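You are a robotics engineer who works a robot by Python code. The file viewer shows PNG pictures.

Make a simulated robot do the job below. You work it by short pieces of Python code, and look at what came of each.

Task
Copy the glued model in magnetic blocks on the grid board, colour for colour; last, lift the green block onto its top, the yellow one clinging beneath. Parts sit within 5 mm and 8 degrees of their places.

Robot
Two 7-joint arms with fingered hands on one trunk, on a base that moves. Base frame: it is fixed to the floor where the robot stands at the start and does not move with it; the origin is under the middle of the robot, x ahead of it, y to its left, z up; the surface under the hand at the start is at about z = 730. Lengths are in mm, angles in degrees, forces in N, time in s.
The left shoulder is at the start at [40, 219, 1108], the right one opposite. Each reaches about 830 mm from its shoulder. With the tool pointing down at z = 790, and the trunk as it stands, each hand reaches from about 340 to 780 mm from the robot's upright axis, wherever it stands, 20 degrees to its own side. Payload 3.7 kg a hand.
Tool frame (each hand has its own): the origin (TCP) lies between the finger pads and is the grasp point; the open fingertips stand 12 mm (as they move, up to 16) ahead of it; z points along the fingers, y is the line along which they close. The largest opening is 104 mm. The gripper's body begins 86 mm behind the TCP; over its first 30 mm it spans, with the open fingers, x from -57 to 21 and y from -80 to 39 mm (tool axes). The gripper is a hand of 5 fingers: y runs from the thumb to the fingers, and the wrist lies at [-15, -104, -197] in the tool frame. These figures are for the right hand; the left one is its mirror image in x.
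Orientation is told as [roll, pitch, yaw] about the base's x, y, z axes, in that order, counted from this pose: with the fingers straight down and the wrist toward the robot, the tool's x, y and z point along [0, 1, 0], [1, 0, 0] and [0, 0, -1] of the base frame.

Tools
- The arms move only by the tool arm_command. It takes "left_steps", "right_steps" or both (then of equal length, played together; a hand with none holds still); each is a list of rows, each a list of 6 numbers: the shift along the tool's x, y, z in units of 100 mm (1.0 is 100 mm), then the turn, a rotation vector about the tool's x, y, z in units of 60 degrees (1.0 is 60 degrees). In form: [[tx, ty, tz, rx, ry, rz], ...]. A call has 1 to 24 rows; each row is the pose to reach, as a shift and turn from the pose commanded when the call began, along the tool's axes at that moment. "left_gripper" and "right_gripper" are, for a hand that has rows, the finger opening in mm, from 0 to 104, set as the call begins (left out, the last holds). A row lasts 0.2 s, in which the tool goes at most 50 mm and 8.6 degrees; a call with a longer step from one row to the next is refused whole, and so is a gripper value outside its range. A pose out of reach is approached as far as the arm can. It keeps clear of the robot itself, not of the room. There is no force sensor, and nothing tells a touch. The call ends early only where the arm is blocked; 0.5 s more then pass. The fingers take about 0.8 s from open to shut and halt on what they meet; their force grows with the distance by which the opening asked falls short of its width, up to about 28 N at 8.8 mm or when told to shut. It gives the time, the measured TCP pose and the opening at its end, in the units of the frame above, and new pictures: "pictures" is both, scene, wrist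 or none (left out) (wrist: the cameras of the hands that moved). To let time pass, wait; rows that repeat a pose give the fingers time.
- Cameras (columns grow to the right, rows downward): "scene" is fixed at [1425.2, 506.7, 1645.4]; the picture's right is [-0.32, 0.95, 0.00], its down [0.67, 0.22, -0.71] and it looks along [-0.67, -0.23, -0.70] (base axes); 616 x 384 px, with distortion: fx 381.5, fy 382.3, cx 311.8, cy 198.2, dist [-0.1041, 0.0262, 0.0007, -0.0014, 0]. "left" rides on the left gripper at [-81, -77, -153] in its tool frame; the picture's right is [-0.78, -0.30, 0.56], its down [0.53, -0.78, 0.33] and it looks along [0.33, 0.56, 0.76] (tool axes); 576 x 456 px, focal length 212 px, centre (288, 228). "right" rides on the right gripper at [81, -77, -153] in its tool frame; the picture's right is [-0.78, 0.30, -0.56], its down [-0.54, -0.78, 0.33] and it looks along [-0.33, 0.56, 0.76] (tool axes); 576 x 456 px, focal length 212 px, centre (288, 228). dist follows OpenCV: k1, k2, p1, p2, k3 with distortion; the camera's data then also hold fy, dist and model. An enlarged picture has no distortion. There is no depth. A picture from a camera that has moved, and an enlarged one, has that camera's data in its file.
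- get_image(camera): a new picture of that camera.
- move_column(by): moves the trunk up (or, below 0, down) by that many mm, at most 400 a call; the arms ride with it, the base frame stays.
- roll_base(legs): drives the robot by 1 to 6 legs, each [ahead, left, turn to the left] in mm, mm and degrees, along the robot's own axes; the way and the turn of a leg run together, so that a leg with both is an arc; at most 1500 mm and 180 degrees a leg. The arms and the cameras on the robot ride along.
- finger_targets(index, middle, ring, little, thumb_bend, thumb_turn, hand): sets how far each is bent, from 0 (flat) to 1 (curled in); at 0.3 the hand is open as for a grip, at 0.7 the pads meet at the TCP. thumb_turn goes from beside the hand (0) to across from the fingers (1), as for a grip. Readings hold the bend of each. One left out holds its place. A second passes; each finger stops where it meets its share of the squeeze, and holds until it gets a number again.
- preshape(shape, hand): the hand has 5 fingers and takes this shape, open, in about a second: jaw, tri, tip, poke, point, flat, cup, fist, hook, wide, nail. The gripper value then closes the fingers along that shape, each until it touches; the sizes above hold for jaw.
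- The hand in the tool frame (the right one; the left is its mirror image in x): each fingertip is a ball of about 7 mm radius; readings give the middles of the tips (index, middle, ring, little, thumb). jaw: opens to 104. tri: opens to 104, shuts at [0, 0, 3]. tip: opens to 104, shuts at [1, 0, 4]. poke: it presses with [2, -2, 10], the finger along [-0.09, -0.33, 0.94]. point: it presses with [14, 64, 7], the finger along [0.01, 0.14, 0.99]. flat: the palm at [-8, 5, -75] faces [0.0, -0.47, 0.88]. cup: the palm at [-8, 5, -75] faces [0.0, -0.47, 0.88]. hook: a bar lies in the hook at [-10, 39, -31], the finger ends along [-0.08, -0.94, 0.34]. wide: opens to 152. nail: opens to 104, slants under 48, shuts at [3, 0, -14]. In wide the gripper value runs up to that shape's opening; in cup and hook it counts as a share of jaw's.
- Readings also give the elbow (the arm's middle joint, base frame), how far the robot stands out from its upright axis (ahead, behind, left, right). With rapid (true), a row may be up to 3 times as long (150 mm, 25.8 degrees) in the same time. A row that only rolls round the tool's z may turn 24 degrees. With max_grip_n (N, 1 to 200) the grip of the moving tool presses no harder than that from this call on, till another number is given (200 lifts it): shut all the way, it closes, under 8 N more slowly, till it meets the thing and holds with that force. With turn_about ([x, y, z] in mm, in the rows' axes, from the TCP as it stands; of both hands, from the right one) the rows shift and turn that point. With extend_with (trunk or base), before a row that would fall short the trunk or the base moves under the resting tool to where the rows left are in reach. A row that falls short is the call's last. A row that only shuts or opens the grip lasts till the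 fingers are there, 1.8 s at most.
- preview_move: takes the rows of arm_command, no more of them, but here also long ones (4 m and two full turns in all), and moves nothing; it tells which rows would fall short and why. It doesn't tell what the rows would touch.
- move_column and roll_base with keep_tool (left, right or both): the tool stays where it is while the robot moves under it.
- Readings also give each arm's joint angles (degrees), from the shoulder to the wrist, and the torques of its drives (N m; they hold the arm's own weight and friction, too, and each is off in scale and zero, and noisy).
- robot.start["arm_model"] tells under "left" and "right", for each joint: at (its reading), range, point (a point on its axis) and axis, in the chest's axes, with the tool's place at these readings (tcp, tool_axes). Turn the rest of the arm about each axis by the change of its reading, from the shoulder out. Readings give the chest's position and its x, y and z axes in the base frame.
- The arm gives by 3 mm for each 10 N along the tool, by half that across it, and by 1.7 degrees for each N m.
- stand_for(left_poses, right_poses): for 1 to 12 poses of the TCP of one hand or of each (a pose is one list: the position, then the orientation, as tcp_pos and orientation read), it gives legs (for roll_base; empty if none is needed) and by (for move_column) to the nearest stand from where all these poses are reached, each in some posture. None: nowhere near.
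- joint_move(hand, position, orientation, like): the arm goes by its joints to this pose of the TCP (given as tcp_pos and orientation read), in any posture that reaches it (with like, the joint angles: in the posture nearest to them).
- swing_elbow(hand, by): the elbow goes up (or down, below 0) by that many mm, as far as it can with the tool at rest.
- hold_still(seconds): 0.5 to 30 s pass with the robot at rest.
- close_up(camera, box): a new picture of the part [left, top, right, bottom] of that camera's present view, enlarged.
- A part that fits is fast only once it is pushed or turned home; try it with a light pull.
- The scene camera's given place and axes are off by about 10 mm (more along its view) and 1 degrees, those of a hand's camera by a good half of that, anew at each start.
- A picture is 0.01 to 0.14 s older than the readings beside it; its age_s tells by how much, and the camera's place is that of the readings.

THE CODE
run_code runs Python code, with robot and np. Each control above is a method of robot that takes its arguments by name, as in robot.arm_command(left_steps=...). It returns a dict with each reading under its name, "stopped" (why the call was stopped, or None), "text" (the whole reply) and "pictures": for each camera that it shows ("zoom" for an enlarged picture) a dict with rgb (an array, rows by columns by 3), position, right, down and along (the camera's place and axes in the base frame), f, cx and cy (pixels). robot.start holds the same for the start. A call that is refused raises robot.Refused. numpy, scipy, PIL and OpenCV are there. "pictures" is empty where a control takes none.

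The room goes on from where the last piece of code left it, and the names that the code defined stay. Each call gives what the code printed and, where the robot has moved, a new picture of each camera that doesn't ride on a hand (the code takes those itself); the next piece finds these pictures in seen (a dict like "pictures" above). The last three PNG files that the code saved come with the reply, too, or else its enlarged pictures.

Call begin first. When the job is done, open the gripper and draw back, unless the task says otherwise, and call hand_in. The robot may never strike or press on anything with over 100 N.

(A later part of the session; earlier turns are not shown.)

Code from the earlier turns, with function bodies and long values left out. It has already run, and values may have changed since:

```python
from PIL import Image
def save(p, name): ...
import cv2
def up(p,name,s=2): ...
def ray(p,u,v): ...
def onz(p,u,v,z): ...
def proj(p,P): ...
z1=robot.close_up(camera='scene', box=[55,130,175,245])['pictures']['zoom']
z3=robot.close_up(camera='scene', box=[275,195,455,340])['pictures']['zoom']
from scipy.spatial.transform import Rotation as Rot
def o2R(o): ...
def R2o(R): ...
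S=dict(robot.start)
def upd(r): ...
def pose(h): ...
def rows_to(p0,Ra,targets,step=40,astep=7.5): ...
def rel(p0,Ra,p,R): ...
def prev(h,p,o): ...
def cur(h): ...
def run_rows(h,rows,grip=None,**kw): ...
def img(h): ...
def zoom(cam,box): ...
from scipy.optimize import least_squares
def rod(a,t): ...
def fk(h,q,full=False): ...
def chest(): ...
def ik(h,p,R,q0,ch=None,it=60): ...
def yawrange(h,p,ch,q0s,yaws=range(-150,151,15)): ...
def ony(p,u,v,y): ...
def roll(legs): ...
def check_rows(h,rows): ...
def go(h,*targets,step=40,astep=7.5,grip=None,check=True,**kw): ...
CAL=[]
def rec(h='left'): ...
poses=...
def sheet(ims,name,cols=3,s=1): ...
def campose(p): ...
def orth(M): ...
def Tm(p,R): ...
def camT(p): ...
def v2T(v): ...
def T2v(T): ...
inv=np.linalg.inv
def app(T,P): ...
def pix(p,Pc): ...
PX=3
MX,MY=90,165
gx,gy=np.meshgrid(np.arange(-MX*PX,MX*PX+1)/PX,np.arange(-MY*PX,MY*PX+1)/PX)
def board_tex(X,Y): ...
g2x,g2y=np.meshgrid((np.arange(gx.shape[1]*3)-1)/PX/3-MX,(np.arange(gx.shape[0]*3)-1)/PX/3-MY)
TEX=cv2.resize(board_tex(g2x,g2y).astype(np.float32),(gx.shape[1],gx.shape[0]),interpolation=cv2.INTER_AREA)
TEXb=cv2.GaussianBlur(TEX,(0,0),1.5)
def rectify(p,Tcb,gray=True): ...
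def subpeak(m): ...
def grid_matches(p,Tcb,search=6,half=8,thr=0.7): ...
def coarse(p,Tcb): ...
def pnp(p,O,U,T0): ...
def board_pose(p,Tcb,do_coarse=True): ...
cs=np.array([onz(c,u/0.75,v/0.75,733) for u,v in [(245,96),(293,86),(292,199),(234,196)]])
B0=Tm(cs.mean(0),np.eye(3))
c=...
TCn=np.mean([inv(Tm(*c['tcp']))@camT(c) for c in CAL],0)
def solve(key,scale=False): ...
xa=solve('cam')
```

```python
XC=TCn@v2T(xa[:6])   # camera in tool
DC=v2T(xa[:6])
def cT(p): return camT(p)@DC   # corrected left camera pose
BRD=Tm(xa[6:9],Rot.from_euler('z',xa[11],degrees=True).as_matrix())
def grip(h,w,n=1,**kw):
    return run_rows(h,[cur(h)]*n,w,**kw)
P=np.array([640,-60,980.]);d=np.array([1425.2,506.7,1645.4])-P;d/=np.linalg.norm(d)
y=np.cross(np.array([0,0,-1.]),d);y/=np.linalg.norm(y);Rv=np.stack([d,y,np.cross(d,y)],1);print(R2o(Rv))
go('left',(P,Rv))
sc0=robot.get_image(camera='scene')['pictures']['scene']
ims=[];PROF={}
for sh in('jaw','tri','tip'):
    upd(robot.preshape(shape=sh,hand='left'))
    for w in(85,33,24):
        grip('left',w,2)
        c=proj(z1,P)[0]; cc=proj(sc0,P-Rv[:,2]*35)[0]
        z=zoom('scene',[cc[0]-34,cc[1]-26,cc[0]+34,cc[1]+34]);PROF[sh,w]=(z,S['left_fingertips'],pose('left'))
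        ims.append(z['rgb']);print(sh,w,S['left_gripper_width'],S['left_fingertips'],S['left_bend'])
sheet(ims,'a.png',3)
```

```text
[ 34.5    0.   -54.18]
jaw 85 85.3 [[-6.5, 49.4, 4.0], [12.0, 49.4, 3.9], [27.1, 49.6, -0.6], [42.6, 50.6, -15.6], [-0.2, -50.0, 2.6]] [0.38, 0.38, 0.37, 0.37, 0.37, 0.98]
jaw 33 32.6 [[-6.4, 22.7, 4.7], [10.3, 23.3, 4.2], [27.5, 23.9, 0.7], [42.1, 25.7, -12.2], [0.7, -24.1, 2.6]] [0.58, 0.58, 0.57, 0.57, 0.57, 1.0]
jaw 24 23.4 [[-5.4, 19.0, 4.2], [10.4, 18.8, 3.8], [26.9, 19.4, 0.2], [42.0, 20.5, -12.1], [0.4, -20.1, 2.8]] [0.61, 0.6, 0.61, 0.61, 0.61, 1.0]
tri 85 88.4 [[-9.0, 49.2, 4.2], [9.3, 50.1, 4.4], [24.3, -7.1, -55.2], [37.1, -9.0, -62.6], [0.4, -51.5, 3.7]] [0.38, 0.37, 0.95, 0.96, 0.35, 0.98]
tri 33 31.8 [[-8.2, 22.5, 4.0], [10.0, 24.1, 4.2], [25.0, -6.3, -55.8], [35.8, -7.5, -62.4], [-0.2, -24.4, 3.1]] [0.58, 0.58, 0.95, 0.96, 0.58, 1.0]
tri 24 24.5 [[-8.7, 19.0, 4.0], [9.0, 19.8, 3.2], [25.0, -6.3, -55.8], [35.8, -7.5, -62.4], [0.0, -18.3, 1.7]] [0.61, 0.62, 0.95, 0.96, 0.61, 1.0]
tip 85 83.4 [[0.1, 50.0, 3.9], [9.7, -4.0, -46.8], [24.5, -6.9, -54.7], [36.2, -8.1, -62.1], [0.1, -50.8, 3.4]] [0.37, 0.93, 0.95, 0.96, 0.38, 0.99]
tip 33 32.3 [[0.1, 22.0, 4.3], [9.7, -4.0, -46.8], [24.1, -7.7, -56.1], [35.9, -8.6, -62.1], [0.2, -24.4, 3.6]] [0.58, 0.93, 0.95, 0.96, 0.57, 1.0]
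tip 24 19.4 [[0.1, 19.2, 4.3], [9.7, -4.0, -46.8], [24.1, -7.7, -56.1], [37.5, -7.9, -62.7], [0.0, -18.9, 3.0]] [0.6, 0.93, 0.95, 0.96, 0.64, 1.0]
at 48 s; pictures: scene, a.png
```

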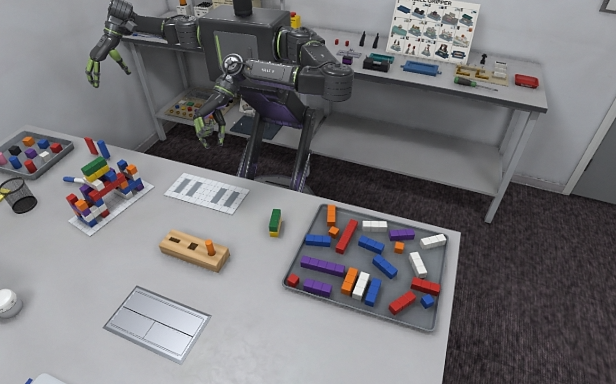

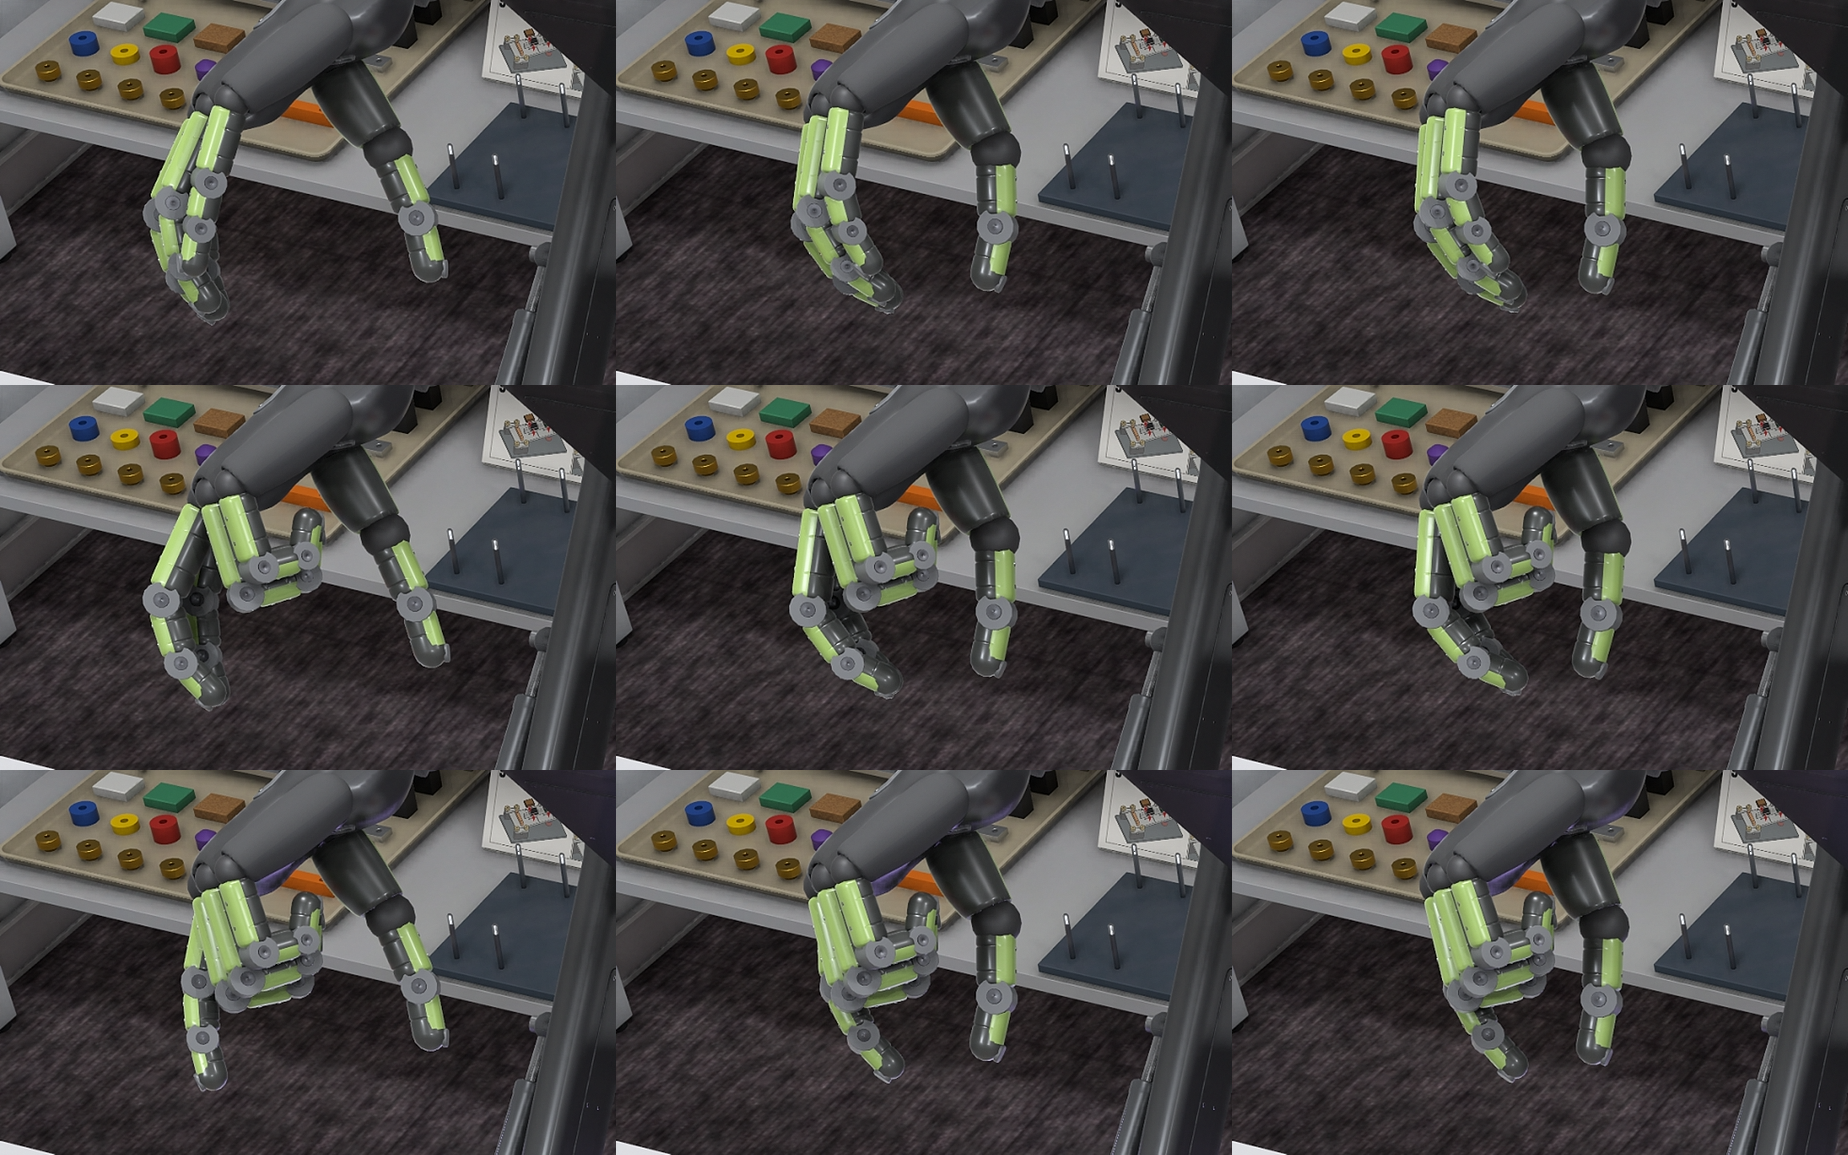

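```python
upd(robot.preshape(shape='tri',hand='left')); grip('left',45,2)
def base(): return np.array(S['robot x, y, heading'],float)
def drive(x,y,hd=0):
    b=base();a=np.radians(b[2]);d=np.array([x-b[0],y-b[1]])
    leg=[float(d[0]*np.cos(a)+d[1]*np.sin(a)),float(-d[0]*np.sin(a)+d[1]*np.cos(a)),0.0]
    legs=[leg]
    if abs(hd-b[2])>2: legs.append([0,0,float(hd-b[2])])
    r=roll(legs)
    if r.get('stopped'): raise RuntimeError('base stopped')
    return base()
go('left',([620,50,980],[0,0,-45]))
print(drive(230,280))
SUR=[]
for P,o in [([640,480,930],[0,0,-45]),([740,480,900],[0,0,-45]),([740,640,900],[0,0,-30]),([600,640,900],[0,0,-20]),([660,380,900],[0,0,-10]),([700,480,900],[0,0,25])]:
    try:
        go('left',(P,o)); SUR.append(rec()); print(P,o,S['left_tcp_pos'],S['left_orientation'],S['left_joint angles'])
    except RuntimeError as e: print('skip',P,o,e)
sheet([c['rgb'] for c in SUR],'a.png',3)
```

```text
[226.1 262.9  -0.9]
[640, 480, 930] [0, 0, -45] [639.0, 481.7, 931.2] [0.1, 0.0, -45.3] [81.5, 74.3, -80.0, 125.4, 84.5, -56.0, 7.6]
[740, 480, 900] [0, 0, -45] [737.7, 479.0, 900.8] [0.0, 0.1, -45.3] [81.7, 60.5, -84.4, 102.6, 87.6, -52.4, -3.3]
[740, 640, 900] [0, 0, -30] [737.7, 641.8, 901.4] [-0.2, -0.2, -30.0] [77.7, 75.4, -79.7, 94.1, 95.2, -52.2, -13.6]
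[600, 640, 900] [0, 0, -20] [597.5, 639.6, 901.2] [-0.2, 0.1, -19.9] [72.2, 101.2, -80.5, 126.1, 82.8, -44.8, 8.9]
[660, 380, 900] [0, 0, -10] [659.5, 380.9, 903.0] [0.0, 0.2, -10.2] [77.9, 47.2, -82.0, 129.1, 48.1, -82.7, 72.6]
[700, 480, 900] [0, 0, 25] [699.2, 483.4, 900.3] [0.1, 0.1, 25.0] [77.0, 52.4, -80.2, 122.0, 46.0, -95.7, 91.3]
at 65 s; pictures: scene, a.png
```

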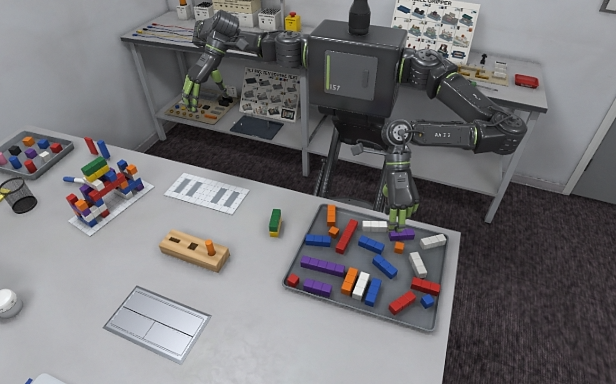

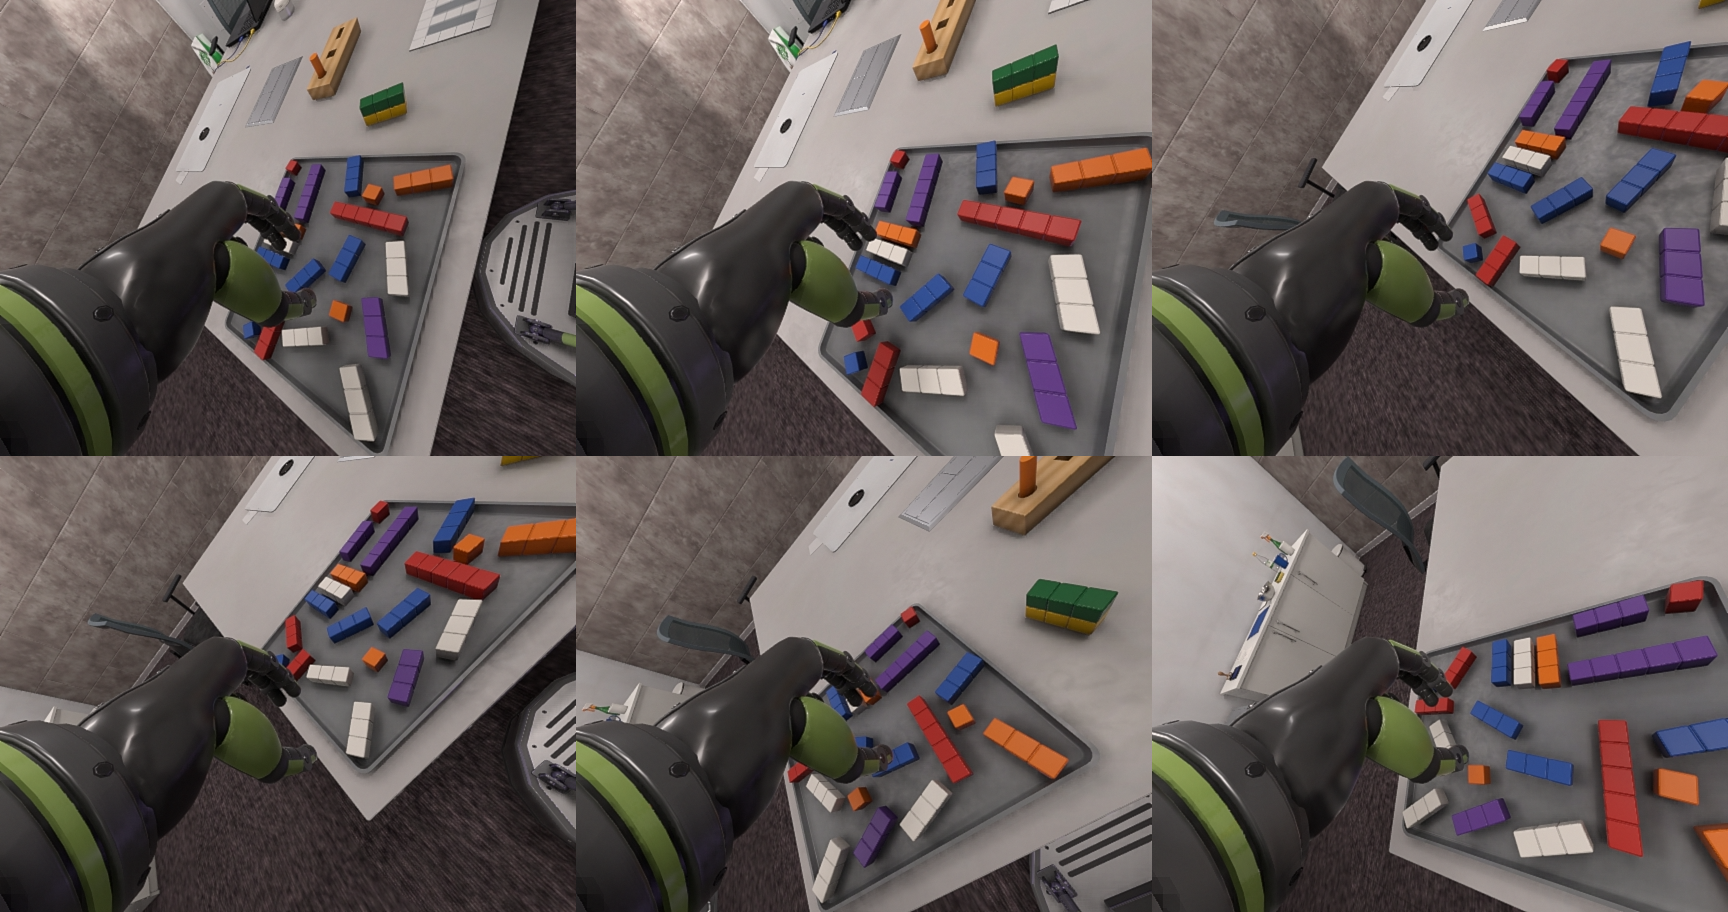

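```python
# scene camera: first correction from the board
zb=zoom('scene',[160,165,255,225])
Bs=Tm([639,-143,733],Rot.from_euler('z',-1.5,degrees=True).as_matrix())
rb=board_pose(zb,inv(camT(zb))@Bs);print(len(rb[1]),rb[3],T2v(camT(zb)@rb[0]))
SC0=camT(zb)
f_=lambda v:np.r_[(pix(zb,app(inv(SC0@v2T(v))@BRD,rb[1]))-rb[2]).ravel()/0.5,v[:3]/[10,10,20],v[3:]/1]
vs=least_squares(f_,np.zeros(6)).x;print(vs);SCT=SC0@v2T(vs)
def backz(p,T,u,v,z):
    d=T[:3,:3]@np.array([(u-p['cx'])/p['f'],(v-p['cy'])/p['f'],1]);o=T[:3,3];return o+d*(z-o[2])/d[2]
init=dict(O3a=[(216,33),(215,60)],O1a=[(222,90)],R5=[(273,70),(241,128)],B3a=[(160,110),(204,113)],W3a=[(307,73),(351,75)],P3a=[(378,99),(422,95)],W3b=[(462,121),(505,110)],B3b=[(299,113),(342,132)],O1b=[(393,129)],B3c=[(337,163),(376,194)],W3c=[(432,158),(454,196)],P5=[(150,165),(239,189)],R1=[(116,213)],P3b=[(157,225),(205,239)],O3b=[(271,196),(256,235)],W3d=[(302,208),(286,247)],B3d=[(334,224),(319,266)],R3a=[(439,224),(491,240)],R3b=[(422,261),(383,288)],B1=[(469,271)],G3=[(73,44),(69,72)])
def Rz(a): return Rot.from_euler('z',a,degrees=True).as_matrix()
BL={}
for k,v in init.items():
    zt=780 if k=='G3' else 758
    Ps=np.array([backz(z3,SCT,*uv,zt) for uv in v]);c=Ps.mean(0)-[0,0,12.5]
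    th=np.degrees(np.arctan2(*(Ps[-1]-Ps[0])[[1,0]])) if len(v)>1 else 0
    BL[k]=Tm(c,Rz(th))
BEV=1.3
def half(k): return np.array([12.5*int(k[1]),12.5,12.5])
def edge_samples(k,Tcb,ds=2.5,crease=True):
    """points on rounded box edges (block frame), edge dirs, kind (0 silhouette,1 crease)"""
    h=half(k)-BEV;cam=inv(Tcb)[:3,3];P=[];D=[];K=[];N=[]
    for a in range(3):
        b,c=[i for i in range(3) if i!=a]
        for sb in(-1,1):
            for sc in(-1,1):
                vb=sb*cam[b]>h[b]+BEV;vc=sc*cam[c]>h[c]+BEV
                if not(vb or vc): continue
                e=np.zeros(3);e[b]=sb*h[b];e[c]=sc*h[c];d=np.eye(3)[a]
                bis=np.zeros(3);bis[b]=sb;bis[c]=sc;bis/=np.sqrt(2)
                if vb and vc:
                    if not crease: continue
                    n=bis;kind=1
                else:
                    n=np.cross(d,e-cam);n/=np.linalg.norm(n);n*=np.sign(n@e);kind=0
                ts=np.concatenate([cc+np.linspace(-9,9,int(18/ds)+1) for cc in np.arange(-half(k)[a]+12.5,half(k)[a],25)])
                for t in ts: P.append(e+d*t+n*BEV);D.append(d);K.append(kind);N.append(n)
    return np.array(P),np.array(D),np.array(K),np.array(N)
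def colmask(rgb,c):
    hsv=cv2.cvtColor(np.clip(rgb,0,255).astype(np.uint8).reshape(-1,1,3),cv2.COLOR_RGB2HSV_FULL).reshape(rgb.shape).astype(float)
    H=hsv[...,0]*360/256;Sx=hsv[...,1]/255;V=hsv[...,2]
    if c=='W': return (Sx<0.25)&(V>85)
    lo,hi,s=dict(R=(340,371,.45),O=(12,36,.5),Y=(38,60,.5),G=(110,165,.3),B=(205,242,.35),P=(252,305,.3))[c]
    return (((H-lo)%360)<(hi-lo))&(Sx>s)&(V>18)
def prep(p):
    if 'f32' not in p:
        p['f32']=cv2.GaussianBlur(p['rgb'].astype(np.float32),(0,0),0.7)
    return p['f32']
def find_edges(p,k,Tcb,smm,crease=False,ds=2.5):
    P,D,K,N=edge_samples(k,Tcb,ds,crease)
    Pc=app(Tcb,P);u=pix(p,Pc);t=pix(p,app(Tcb,P+D))-u;t/=np.linalg.norm(t,axis=1)[:,None]+1e-9
    n=np.stack([t[:,1],-t[:,0]],1);n*=np.sign(np.sum(n*(pix(p,app(Tcb,P+N))-u),1))[:,None]
    sc=p['f']/np.mean(Pc[:,2]);s=max(2.0,smm*sc);st=0.5;pad=max(1.5,1.3*sc)
    np_=int(round(pad/st));ns=int(s/st);os=np.arange(-ns-np_,ns+np_+1)*st
    im=prep(p);prof=0
    for w in(-0.6*sc,0,0.6*sc):
        Q=(u[:,None,:]+n[:,None,:]*os[None,:,None]+t[:,None,:]*w).astype(np.float32)
        prof=prof+cv2.remap(im,Q[...,0],Q[...,1],cv2.INTER_LINEAR,borderMode=cv2.BORDER_REPLICATE)/3
    g=np.linalg.norm(prof[:,np_+1:len(os)-np_+1]-prof[:,np_-1:len(os)-np_-1],axis=2)
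    m=colmask(prof,k[0]);mi=m[:,:len(os)-2*np_];mo=m[:,2*np_:]
    if k[0]=='W':
        dv=prof.mean(2);okm=mi&~((dv[:,2*np_:]<45))
    else: okm=mi&np.where(K[:,None]==1,mo,~mo)
    o2=os[np_:len(os)-np_]
    loc=np.zeros_like(okm);loc[:,1:-1]=(g[:,1:-1]>=g[:,:-2])&(g[:,1:-1]>=g[:,2:])
    score=np.sqrt(g)*okm*loc*np.exp(-0.5*(o2/s)**2)
    j=np.argmax(score,1);i=np.arange(len(j));j=np.clip(j,1,g.shape[1]-2)
    den=g[i,j-1]-2*g[i,j]+g[i,j+1];dj=np.where(den<-1e-6,0.5*(g[i,j-1]-g[i,j+1])/np.minimum(den,-1e-6),0)
    off=o2[j]+np.clip(dj,-.5,.5)*st
    H,W=im.shape[:2]
    ok=(score[i,j]>0)&(g[i,j]>7)&(u[:,0]>2)&(u[:,0]<W-3)&(u[:,1]>2)&(u[:,1]<H-3)&(Pc[:,2]>20)
    return dict(P=P[ok],n=n[ok],U=(u+n*off[:,None])[ok],sc=sc,tot=len(P))
def fit_block(k,T0,views,dof=(0,1,5),sched=(6,4,2.5,1.5,1.2),prior=None,crease=False,world=True):
    """views: list of (picture, T frame<-camera). dof in frame-aligned axes about the block centre"""
    dof=list(dof);x=np.zeros(len(dof))
    def mk(x):
        v=np.zeros(6);v[dof]=x
        return Tm(T0[:3,3]+v[:3],Rot.from_rotvec(np.radians(v[3:])).as_matrix()@T0[:3,:3])
    pr=np.array(prior if prior is not None else [20,20,20,20,20,20.])[dof]
    for smm in sched:
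        T=mk(x);E=[(p,inv(Tc),find_edges(p,k,inv(Tc)@T,smm,crease)) for p,Tc in views]
        def res(x):
            T=mk(x);return np.concatenate([np.sum(e['n']*(pix(p,app(Ti@T,e['P']))-e['U']),1)/e['sc'] for p,Ti,e in E if len(e['P'])]+[x/pr])
        r=least_squares(res,x,loss='cauchy',f_scale=max(0.3,smm/5));x=r.x
    f=r.fun[:-len(dof)];inl=abs(f)<0.7
    return mk(x),dict(inl=int(inl.sum()),tot=sum(e['tot'] for _,_,e in E),rms=float(np.sqrt(np.mean(f[inl]**2))) if inl.any() else 9,x=x,E=E)
def draw(im,p,k,Tcb,s=1,col=(0,255,255),e=None):
    P,D,K,N=edge_samples(k,Tcb,4.5)
    for u in pix(p,app(Tcb,P)):
        if np.all(abs(u)<5000): cv2.circle(im,(int(round((u[0]*s+(s-1)/2)*4)),int(round((u[1]*s+(s-1)/2)*4))),4,col,-1,cv2.LINE_AA,2)
def yawof(T): return np.degrees(np.arctan2(T[1,0],T[0,0]))
V=[(c,cT(c)) for c in SUR]
for k in BL:
    best=None
    for a in ([0,22,45,67] if k[1]=='1' else [0]):
        T,inf=fit_block(k,BL[k]@Tm([0,0,0],Rz(a)),V,dof=(0,1,2,5),sched=(9,7,5,3,2,1.5))
        if best is None or inf['inl']>best[1]['inl']: best=(T,inf)
    T,inf=best;BL[k]=T;print(k,T[:3,3],round(yawof(T),1),inf['inl'],inf['tot'],round(inf['rms'],2),inf['x'])
for i,nm in((1,'a.png'),(5,'b.png')):
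    im=cv2.resize(SUR[i]['rgb'],None,fx=2.2,fy=2.2,interpolation=cv2.INTER_CUBIC)
    for k in BL: draw(im,SUR[i],k,inv(cT(SUR[i]))@BL[k],2.2)
    Image.fromarray(im).save(nm)
```

```text
40 0.04468915457038211 [ 640.69 -142.42  735.48    0.52   -0.57   -1.84]
[ 5.08 -0.97 22.92  0.7  -0.18  0.22]
O3a [591.67 294.91 744.76] 15.7 165 480 0.31 [-4.4  -0.07 -0.74  0.86]
O1a [658.55 323.08 745.02] 75.2 119 288 0.34 [-3.21  0.84 -0.48 30.19]
R5 [660.09 365.07 745.04] -6.5 293 672 0.37 [-0.92  0.19 -0.46  1.01]
B3a [702.99 287.81 745.16] 102.5 184 480 0.34 [-4.66  0.12 -0.34 -0.65]
W3a [593.5  436.95 744.25] 106.1 136 480 0.31 [-4.13  0.88 -1.25  1.35]
P3a [602.26 522.94 744.55] 113.1 183 480 0.32 [-5.04  1.12 -0.95 -1.87]
W3b [599.33 617.85 745.81] 123.3 123 480 0.37 [-5.95  1.22  0.31 -2.07]
B3b [670.5  442.02 744.74] 78.2 243 480 0.36 [-3.23  0.18 -0.76  1.2 ]
O1b [655.75 523.6  744.23] 2.2 128 288 0.36 [-1.69  1.95 -1.27  2.15]
B3c [734.3  495.85 745.71] 58.4 204 480 0.37 [-3.57  0.96  0.21 -1.65]
W3c [700.8  584.65 744.  ] 28.4 225 480 0.32 [-5.64  1.47 -1.5  -5.2 ]
P5 [789.16 327.71 744.63] 91.6 274 672 0.39 [-1.87 -0.44 -0.87  1.61]
R1 [861.53 266.22 744.17] -18.1 126 288 0.37 [  0.57   1.91  -1.33 -18.09]
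P3b [861.66 335.87 744.02] 90.1 185 480 0.36 [ 0.01 -0.07 -1.48  0.64]
O3b [811.74 414.73 747.29] -2.8 152 480 0.34 [-3.24  2.92  1.79  0.33]
W3d [818.17 446.41 745.21] -3.6 88 480 0.3 [-1.16  1.   -0.29  1.9 ]
B3d [826.66 482.32 745.18] -3.5 234 480 0.36 [-2.64  0.74 -0.32  1.1 ]
R3a [767.2  614.89 745.14] 85.7 154 480 0.39 [-2.58  1.51 -0.36 -1.36]
R3b [833.97 562.07 746.96] -37.4 134 480 0.31 [-5.15  1.77  1.46 -0.3 ]
B1 [810.38 625.13 745.25] 40.2 76 288 0.36 [-4.23  2.81 -0.25 18.21]
G3 [685.97 140.14 765.01] 13.0 82 480 0.3 [-1.96 -3.51 -2.49 -3.48]
at 65 s; pictures: a.png, b.png
```

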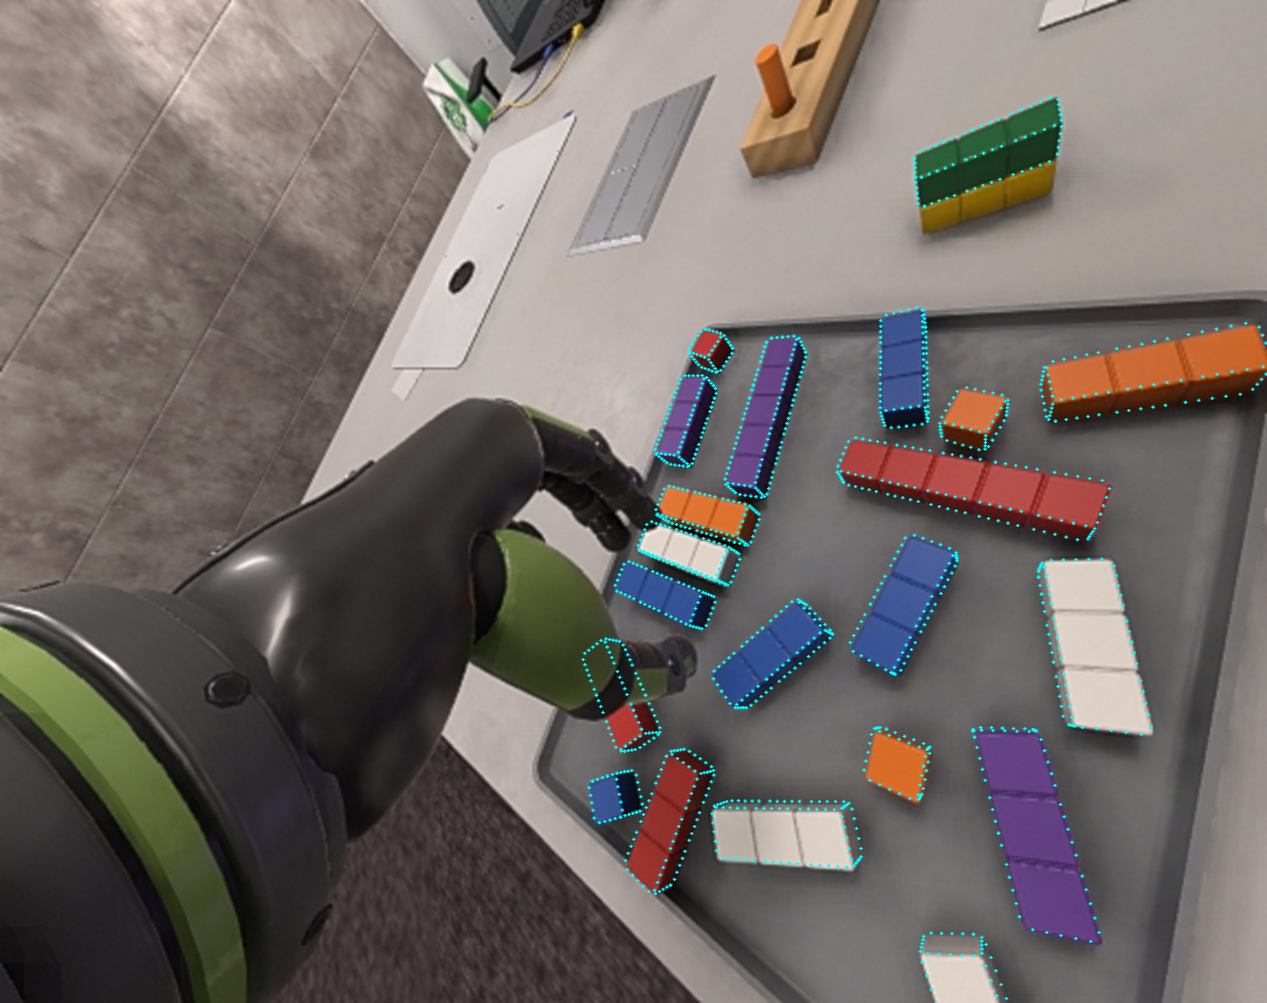

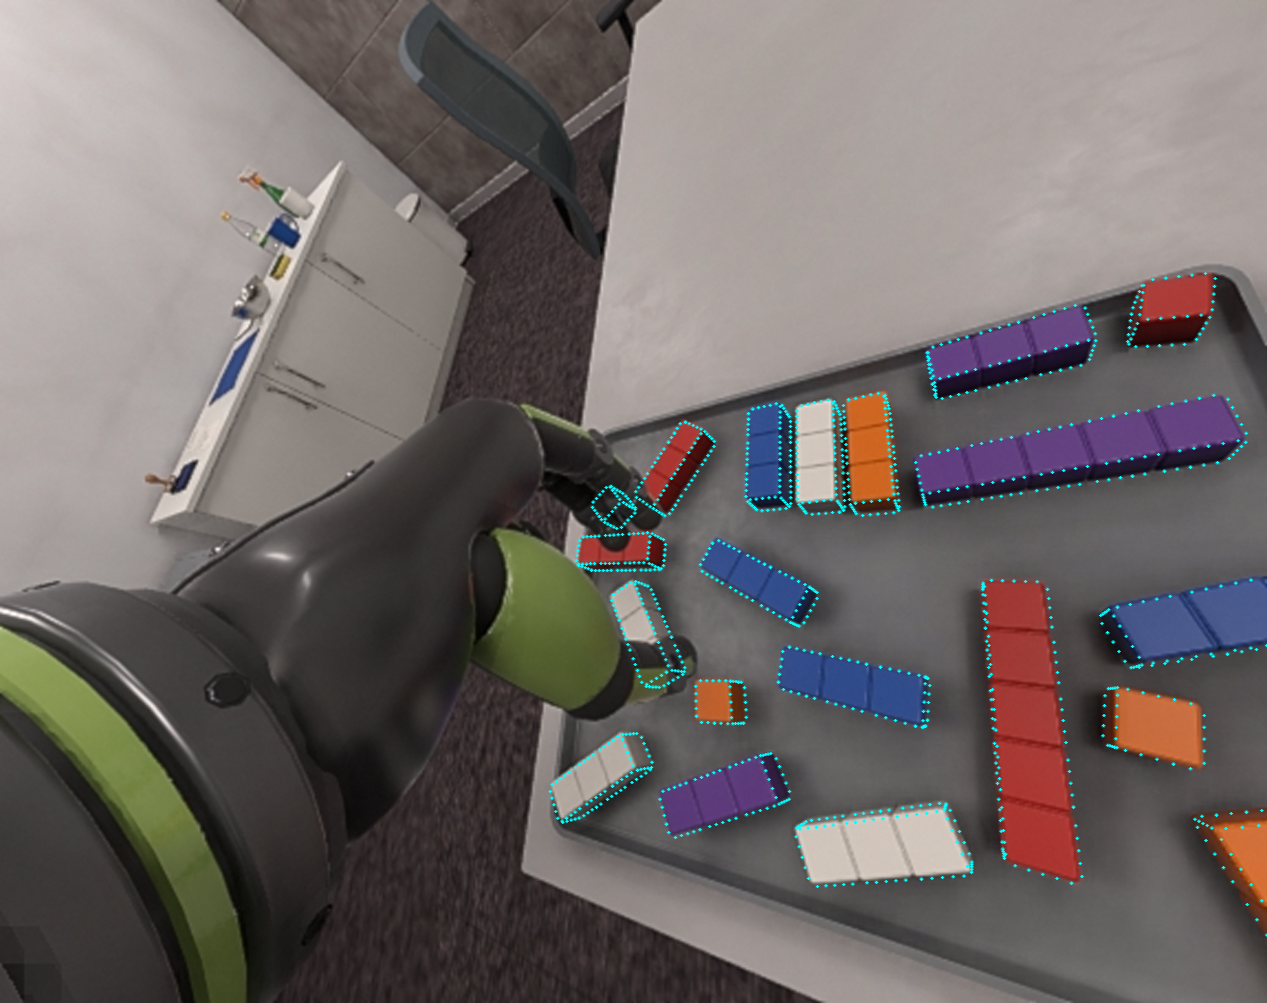

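```python
def pix(p,Pc): 
    Pc=np.asarray(Pc);return np.stack([p['cx']-.5+p['f']*Pc[...,0]/Pc[...,2],p['cy']-.5+p.get('fy',p['f'])*Pc[...,1]/Pc[...,2]],-1)
for c in CAL: c['b']=board_pose(c,c['b'][0],False)
xa=solve('cam'); XC=TCn@v2T(xa[:6]); DC=v2T(xa[:6]); BRD=Tm(xa[6:9],Rz(xa[11]))
rb=board_pose(zb,rb[0],False)
zt1=zoom('scene',[278,198,378,310]);zt2=zoom('scene',[350,215,455,335])
views=[[c,cT(c),np.array([.8,.8,.8,.12,.12,.12])] for c in SUR]
names=[k for k in BL if k!='G3']
xs=np.r_[np.zeros(6*len(views)),vs,np.concatenate([[BL[k][0,3],BL[k][1,3],yawof(BL[k])] for k in names]),745.]
def unpack(x):
    Ts=[views[i][1]@v2T(x[6*i:6*i+6]) for i in range(len(views))];o=6*len(views);Tsn=SC0@v2T(x[o:o+6]);o+=6
    B={k:Tm([x[o+3*i],x[o+3*i+1],x[-1]],Rz(x[o+3*i+2])) for i,k in enumerate(names)}
    return Ts,Tsn,B
for smm in(5,3,2,1.5):
    Ts,Tsn,B=unpack(xs);ims=[v[0] for v in views]+[zt1,zt2];E=[]
    for i,p in enumerate(ims):
        Tc=(Ts+[Tsn,Tsn])[i]
        for k in names:
            e=find_edges(p,k,inv(Tc)@B[k],smm,ds=4.5)
            if len(e['P'])>4:E.append((i,k,e))
    def res(x):
        Ts,Tsn,B=unpack(x);Ti=[inv(T) for T in Ts+[Tsn,Tsn]]
        o=[np.sum(e['n']*(pix(ims[i],app(Ti[i]@B[k],e['P']))-e['U']),1)/e['sc'] for i,k,e in E]
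        o+=[0.5*x[6*i:6*i+6]/views[i][2] for i in range(len(views))]
        o+=[(pix(zb,app(inv(Tsn)@BRD,rb[1]))-rb[2]).ravel()*0.3]
        return np.concatenate(o)
    r=least_squares(res,xs,loss='soft_l1',f_scale=0.3,max_nfev=15);xs=r.x;print(smm,np.median(abs(r.fun)),len(r.fun))
Ts,SCT,B=unpack(xs);print(xs[:42].reshape(-1,6),xs[-1])
for k in names: BL[k]=B[k];print(k,B[k][:3,3],round(yawof(B[k]),1))
ZT=xs[-1]
# top-down maps from scene camera at rim level
def topdown(p,Tc,z,x0,x1,y0,y1,s=2.5):
    X,Y=np.meshgrid(np.arange(x1,x0,-1/s),np.arange(y1,y0,-1/s),indexing='ij')
    uv=pix(p,app(inv(Tc),np.stack([X,Y,X*0+z],-1))).astype(np.float32)
    return cv2.remap(p['rgb'],uv[...,0],uv[...,1],cv2.INTER_CUBIC)
zt=zoom('scene',[275,195,455,340])
im=topdown(zt,SCT,748,520,920,220,700)
def m2(P): return (int((700-P[1])*2.5),int((920-P[0])*2.5))
for k in names:
    h=half(k);cs=app(BL[k],np.array([[1,1,0],[1,-1,0],[-1,-1,0],[-1,1,0]])*h)
    cv2.polylines(im,[np.array([m2(c) for c in cs])],True,(0,255,255),1);cv2.putText(im,k,m2(BL[k][:3,3]),0,0.6,(0,0,0),2)
for x in range(550,920,50): cv2.putText(im,str(x),m2([x,700]),0,0.45,(255,255,0),1);cv2.line(im,m2([x,700]),m2([x,680]),(255,255,0))
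for y in range(250,700,50): cv2.putText(im,str(y),m2([525,y]),0,0.45,(255,255,0),1);cv2.line(im,m2([520,y]),m2([540,y]),(255,255,0))
Image.fromarray(im).save('a.png')
```

```text
cam [  -4.97    3.38   -0.27    0.19   -0.19    0.03  613.5  -150.48  733.59   -0.01    0.12   -1.78    1.  ] 25.0
[[-0.87  0.17 -0.23  0.05 -0.01 -0.02]
 [-0.41  0.46  0.68 -0.06 -0.09 -0.02]
 [ 1.08 -0.24  0.41 -0.06 -0.03  0.07]
 [ 0.74 -0.66 -0.32 -0.06  0.06  0.02]
 [ 0.02  0.47 -0.95  0.03  0.05  0.06]
 [-1.49 -0.63 -0.49 -0.01 -0.   -0.01]
 [ 0.61  0.52  0.61  0.04 -0.06 -0.08]
 [ 0.33 -0.57  0.01 -0.08 -0.02  0.02]
 [ 0.52  0.68  0.59 -0.02 -0.04 -0.01]
 [-0.38 -0.23 -0.36  0.15  0.13 -0.02]]
sd [1.35 1.02 1.59 0.14 0.1  0.17 0.61 0.5  2.13 0.06 0.06 0.23 0.  ]
5 0.22809653146462588 5768
3 0.20745840463853799 5751
2 0.20336499304473138 5743
1.5 0.19990587932683257 5751
[[ 2.21  5.12 -1.75  0.08  0.23  0.07]
 [ 0.17  3.12 -0.08 -0.01  0.18  0.11]
 [-2.    5.93  0.06 -0.04 -0.    0.08]
 [-0.14  7.29  0.42  0.09  0.07  0.04]
 [ 0.27  3.73  0.09 -0.03  0.09  0.07]
 [-0.15  2.77  1.29 -0.04 -0.03  0.16]
 [ 7.78 -1.51 13.1   0.68 -0.2   0.24]] 738.7630468566955
O3a [589.38 296.41 738.76] 15.6
O1a [656.71 324.37 738.76] 77.7
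R5 [658.   367.1  738.76] -6.4
B3a [702.3  288.39 738.76] 102.0
W3a [591.32 439.37 738.76] 106.1
P3a [599.82 527.2  738.76] 112.8
W3b [597.67 623.72 738.76] 123.3
B3b [668.44 445.25 738.76] 78.6
O1b [653.7  527.91 738.76] 1.5
B3c [734.32 499.72 738.76] 57.5
W3c [700.04 590.31 738.76] 28.4
P5 [788.86 329.34 738.76] 91.0
R1 [861.3  266.86 738.76] -15.7
P3b [861.32 337.83 738.76] 90.0
O3b [813.62 415.79 738.76] -3.3
W3d [818.67 449.53 738.76] -4.2
B3d [828.03 485.62 738.76] -3.9
R3a [767.32 620.24 738.76] 87.1
R3b [836.87 567.36 738.76] -37.9
B1 [812.32 631.22 738.76] 41.7
at 65 s; pictures: a.png
```

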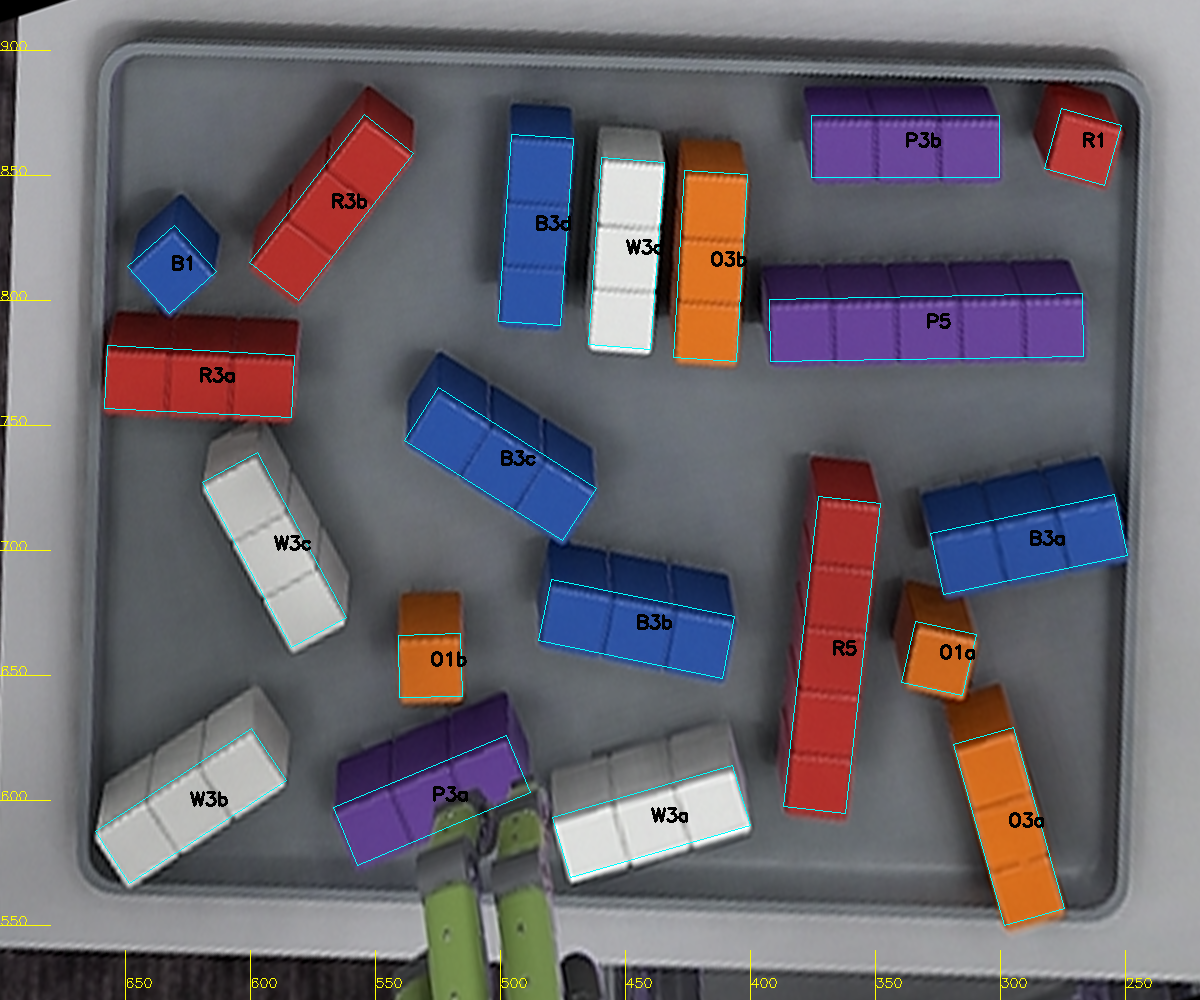

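```python
def find_edges(p,k,Tcb,smm,crease=False,ds=2.5):
    P,D,K,N=edge_samples(k,Tcb,ds,crease)
    Pc=app(Tcb,P);u=pix(p,Pc);t=pix(p,app(Tcb,P+D))-u;t/=np.linalg.norm(t,axis=1)[:,None]+1e-9
    dn=pix(p,app(Tcb,P+N))-u
    n=np.stack([t[:,1],-t[:,0]],1);n*=np.sign(np.sum(n*dn,1))[:,None]
    sc=p['f']/np.mean(np.linalg.norm(Pc,axis=1))*(np.mean(np.linalg.norm(Pc,axis=1))/np.mean(Pc[:,2]))**1.5;s=max(2.0,smm*sc);st=0.5;pad=max(1.5,1.0*sc)
    np_=int(round(pad/st));ns=int(s/st);os=np.arange(-ns-np_,ns+np_+1)*st
    im=prep(p);prof=0
    for w in(-0.6*sc,0,0.6*sc):
        Q=(u[:,None,:]+n[:,None,:]*os[None,:,None]+t[:,None,:]*w).astype(np.float32)
        prof=prof+cv2.remap(im,Q[...,0],Q[...,1],cv2.INTER_LINEAR,borderMode=cv2.BORDER_REPLICATE)/3
    g=np.linalg.norm(prof[:,np_+1:len(os)-np_+1]-prof[:,np_-1:len(os)-np_-1],axis=2)
    m=colmask(prof,k[0]);mi=m[:,:len(os)-2*np_];mo=m[:,2*np_:]
    if k[0]=='W': okm=mi
    else: okm=mi&np.where(K[:,None]==1,mo,~mo)
    o2=os[np_:len(os)-np_]
    loc=np.zeros_like(okm);loc[:,1:-1]=(g[:,1:-1]>=g[:,:-2])&(g[:,1:-1]>=g[:,2:])
    score=np.sqrt(g)*okm*loc*np.exp(-0.5*(o2/s)**2)
    j=np.argmax(score,1);i=np.arange(len(j));j=np.clip(j,1,g.shape[1]-2)
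    den=g[i,j-1]-2*g[i,j]+g[i,j+1];dj=np.where(den<-1e-6,0.5*(g[i,j-1]-g[i,j+1])/np.minimum(den,-1e-6),0)
    off=o2[j]+np.clip(dj,-.5,.5)*st
    H,W=im.shape[:2]
    ok=(score[i,j]>0)&(g[i,j]>7)&(u[:,0]>2)&(u[:,0]<W-3)&(u[:,1]>2)&(u[:,1]<H-3)&(Pc[:,2]>20)
    return dict(P=P[ok],N=N[ok],K=K[ok],n=n[ok],U=(u+n*off[:,None])[ok],sc=sc,tot=len(P))
xs2=np.r_[xs,0,0,0]; xs2[:36]=0; xs2[-4]=744
for smm in(5,3,2,1.5):
    Ts,Tsn,B=unpack(xs2[:-3]);E=[]
    for i,p in enumerate(ims):
        Tc=(Ts+[Tsn,Tsn])[i]
        for k in names:
            if k[0]=='W': continue
            e=find_edges(p,k,inv(Tc)@B[k],smm,ds=4.5)
            if len(e['P'])>4:E.append((i,k,e))
    def res(x):
        Ts,Tsn,B=unpack(x[:-3]);Ti=[inv(T) for T in Ts+[Tsn,Tsn]]
        o=[(np.sum(e['n']*(pix(ims[i],app(Ti[i]@B[k],e['P']+e['N']*(x[-3]-x[-2]*(abs(e['N']).sum(1)-1))[:,None]))-e['U']),1)+x[-1])/e['sc'] for i,k,e in E]
        o+=[0.3*x[6*i:6*i+6]/views[i][2] for i in range(len(views))]
        o+=[(pix(zb,app(inv(Tsn)@BRD,rb[1]))-rb[2]).ravel()*0.3, 0.001*(x[42:-4]-xs[42:-1])]
        return np.concatenate(o)
    r=least_squares(res,xs2,loss='soft_l1',f_scale=0.3,max_nfev=15);xs2=r.x;print(smm,np.median(abs(r.fun)),len(r.fun),xs2[-4:])
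print(xs2[:42].reshape(-1,6))
c=proj(SUR[5],BL['R5'][:3,3])[0]
z=zoom('left',[c[0]-60,c[1]-70,c[0]+60,c[1]+70]); up(z,'a.png',2)
```

```text
5 0.3013092674351412 4476 [742.17  -0.09   0.01  -0.09]
3 0.16243557286001525 4854 [743.65  -0.12   0.22  -0.12]
2 0.1685963974563859 4901 [743.49  -0.11   0.2   -0.13]
1.5 0.16893113291024522 4893 [743.49  -0.1    0.2   -0.14]
[[ 0.72  0.86  0.62  0.02  0.13 -0.03]
 [-1.11 -0.44  1.07 -0.01  0.11 -0.02]
 [-0.92  0.6   0.38 -0.09 -0.11 -0.05]
 [ 0.6   1.17  1.45  0.05  0.02 -0.07]
 [-0.51  0.04  0.94 -0.06  0.02 -0.03]
 [ 0.98  0.28 -0.04 -0.05 -0.05  0.02]
 [ 7.8  -1.86 21.71  0.7  -0.29  0.13]]
at 65 s; pictures: a.png
```

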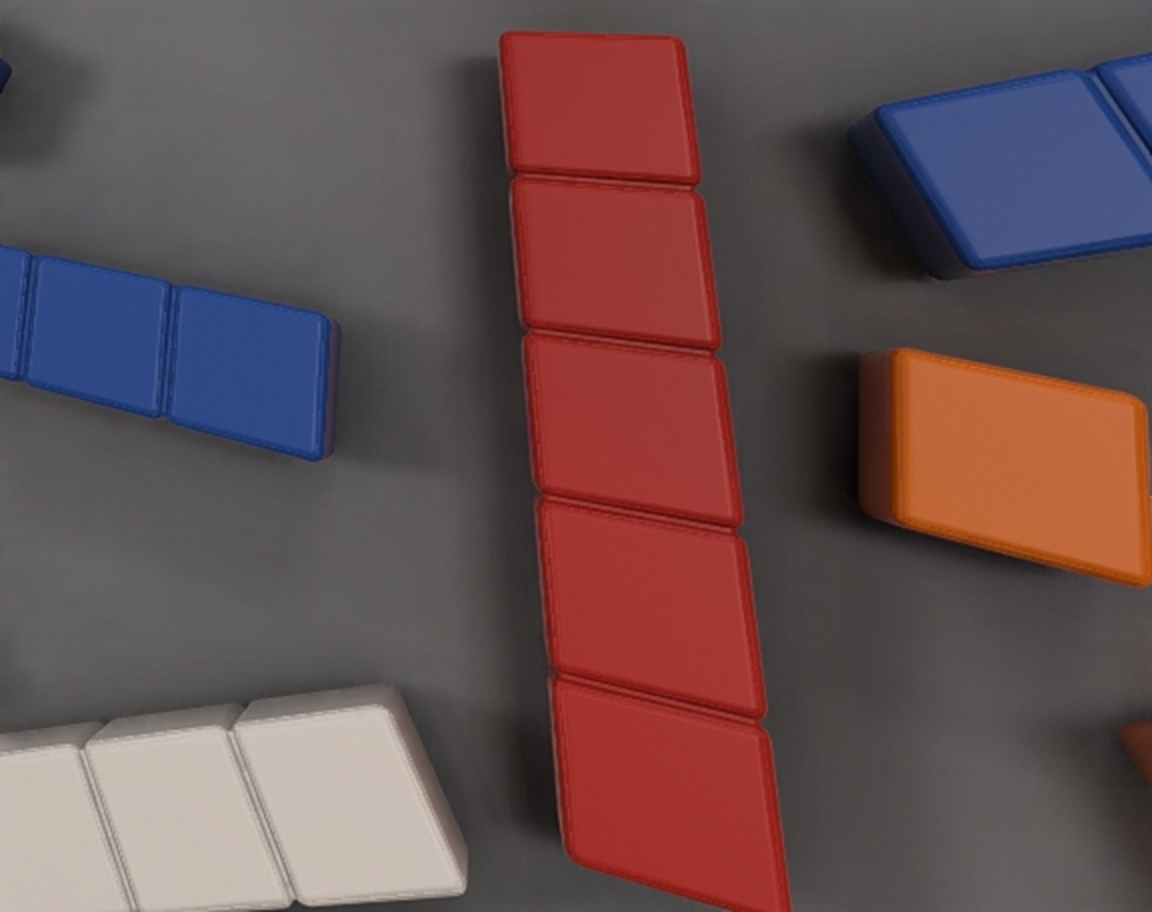

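```python
BEV=1.5
def half(k): return np.array([12.5*int(k[1]),12.5,12.5])-0.12
Ts,SCT,B=unpack(xs2[:-3]); ZT=744.0
VV=[(p,T) for p,T in zip(ims,Ts+[SCT,SCT])]
for k in names:
    T=B[k].copy()
    if k[0]=='W': T=BL[k].copy();T[2,3]=743.5;T[1,3]-=3
    T,inf=fit_block(k,T,VV,dof=(0,1,5),sched=(4,3,2,1.5),crease=(k[0]=='W'))
    BL[k]=T;print(k,T[:3,3],round(yawof(T),1),inf['inl'],inf['tot'],round(inf['rms'],2))
o=[]
for p,T in [(zt,SCT),(SUR[5]['rgb'] is None or SUR[5],Ts[5]),(SUR[0],Ts[0]),(SUR[3],Ts[3])]:
    im=topdown(p,T,748,520,920,220,700,2.0)
    for x in range(550,920,50): cv2.putText(im,str(x),(0,int((920-x)*2)),0,0.45,(255,255,0),1);cv2.line(im,(0,int((920-x)*2)),(960,int((920-x)*2)),(255,255,0))
    for y in range(250,700,50): cv2.putText(im,str(y),(int((700-y)*2),790),0,0.45,(255,255,0),1);cv2.line(im,(int((700-y)*2),0),(int((700-y)*2),800),(255,255,0))
    o.append(im)
sheet(o,'a.png',2)
```

```text
O3a [592.63 294.95 743.49] 15.7 364 640 0.24
O1a [659.22 322.76 743.49] 78.0 255 384 0.26
R5 [660.41 365.01 743.49] -6.2 736 896 0.22
B3a [704.41 287.29 743.49] 102.2 467 640 0.26
W3a [594.36 436.23 743.5 ] 106.2 640 944 0.29
P3a [602.51 523.14 743.49] 112.9 482 640 0.27
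W3b [600.07 618.48 743.5 ] 123.4 518 944 0.27
B3b [670.54 442.28 743.49] 78.7 549 640 0.23
O1b [655.75 523.92 743.49] 1.7 285 384 0.24
B3c [735.57 496.32 743.49] 57.5 528 640 0.24
W3c [701.25 585.6  743.5 ] 28.5 622 928 0.3
P5 [789.93 328.07 743.49] 91.2 781 896 0.28
R1 [861.77 266.29 743.49] -15.4 254 384 0.34
P3b [861.5  336.6  743.49] 90.2 443 640 0.29
O3b [814.25 413.5  743.49] -3.1 338 640 0.26
W3d [818.91 446.96 743.5 ] -4.2 507 960 0.31
B3d [828.34 482.55 743.49] -3.7 464 640 0.29
R3a [767.87 615.59 743.49] 87.1 397 640 0.26
R3b [836.78 563.42 743.49] -37.7 360 640 0.26
B1 [812.31 626.49 743.49] 41.9 172 384 0.29
at 65 s; pictures: a.png
```

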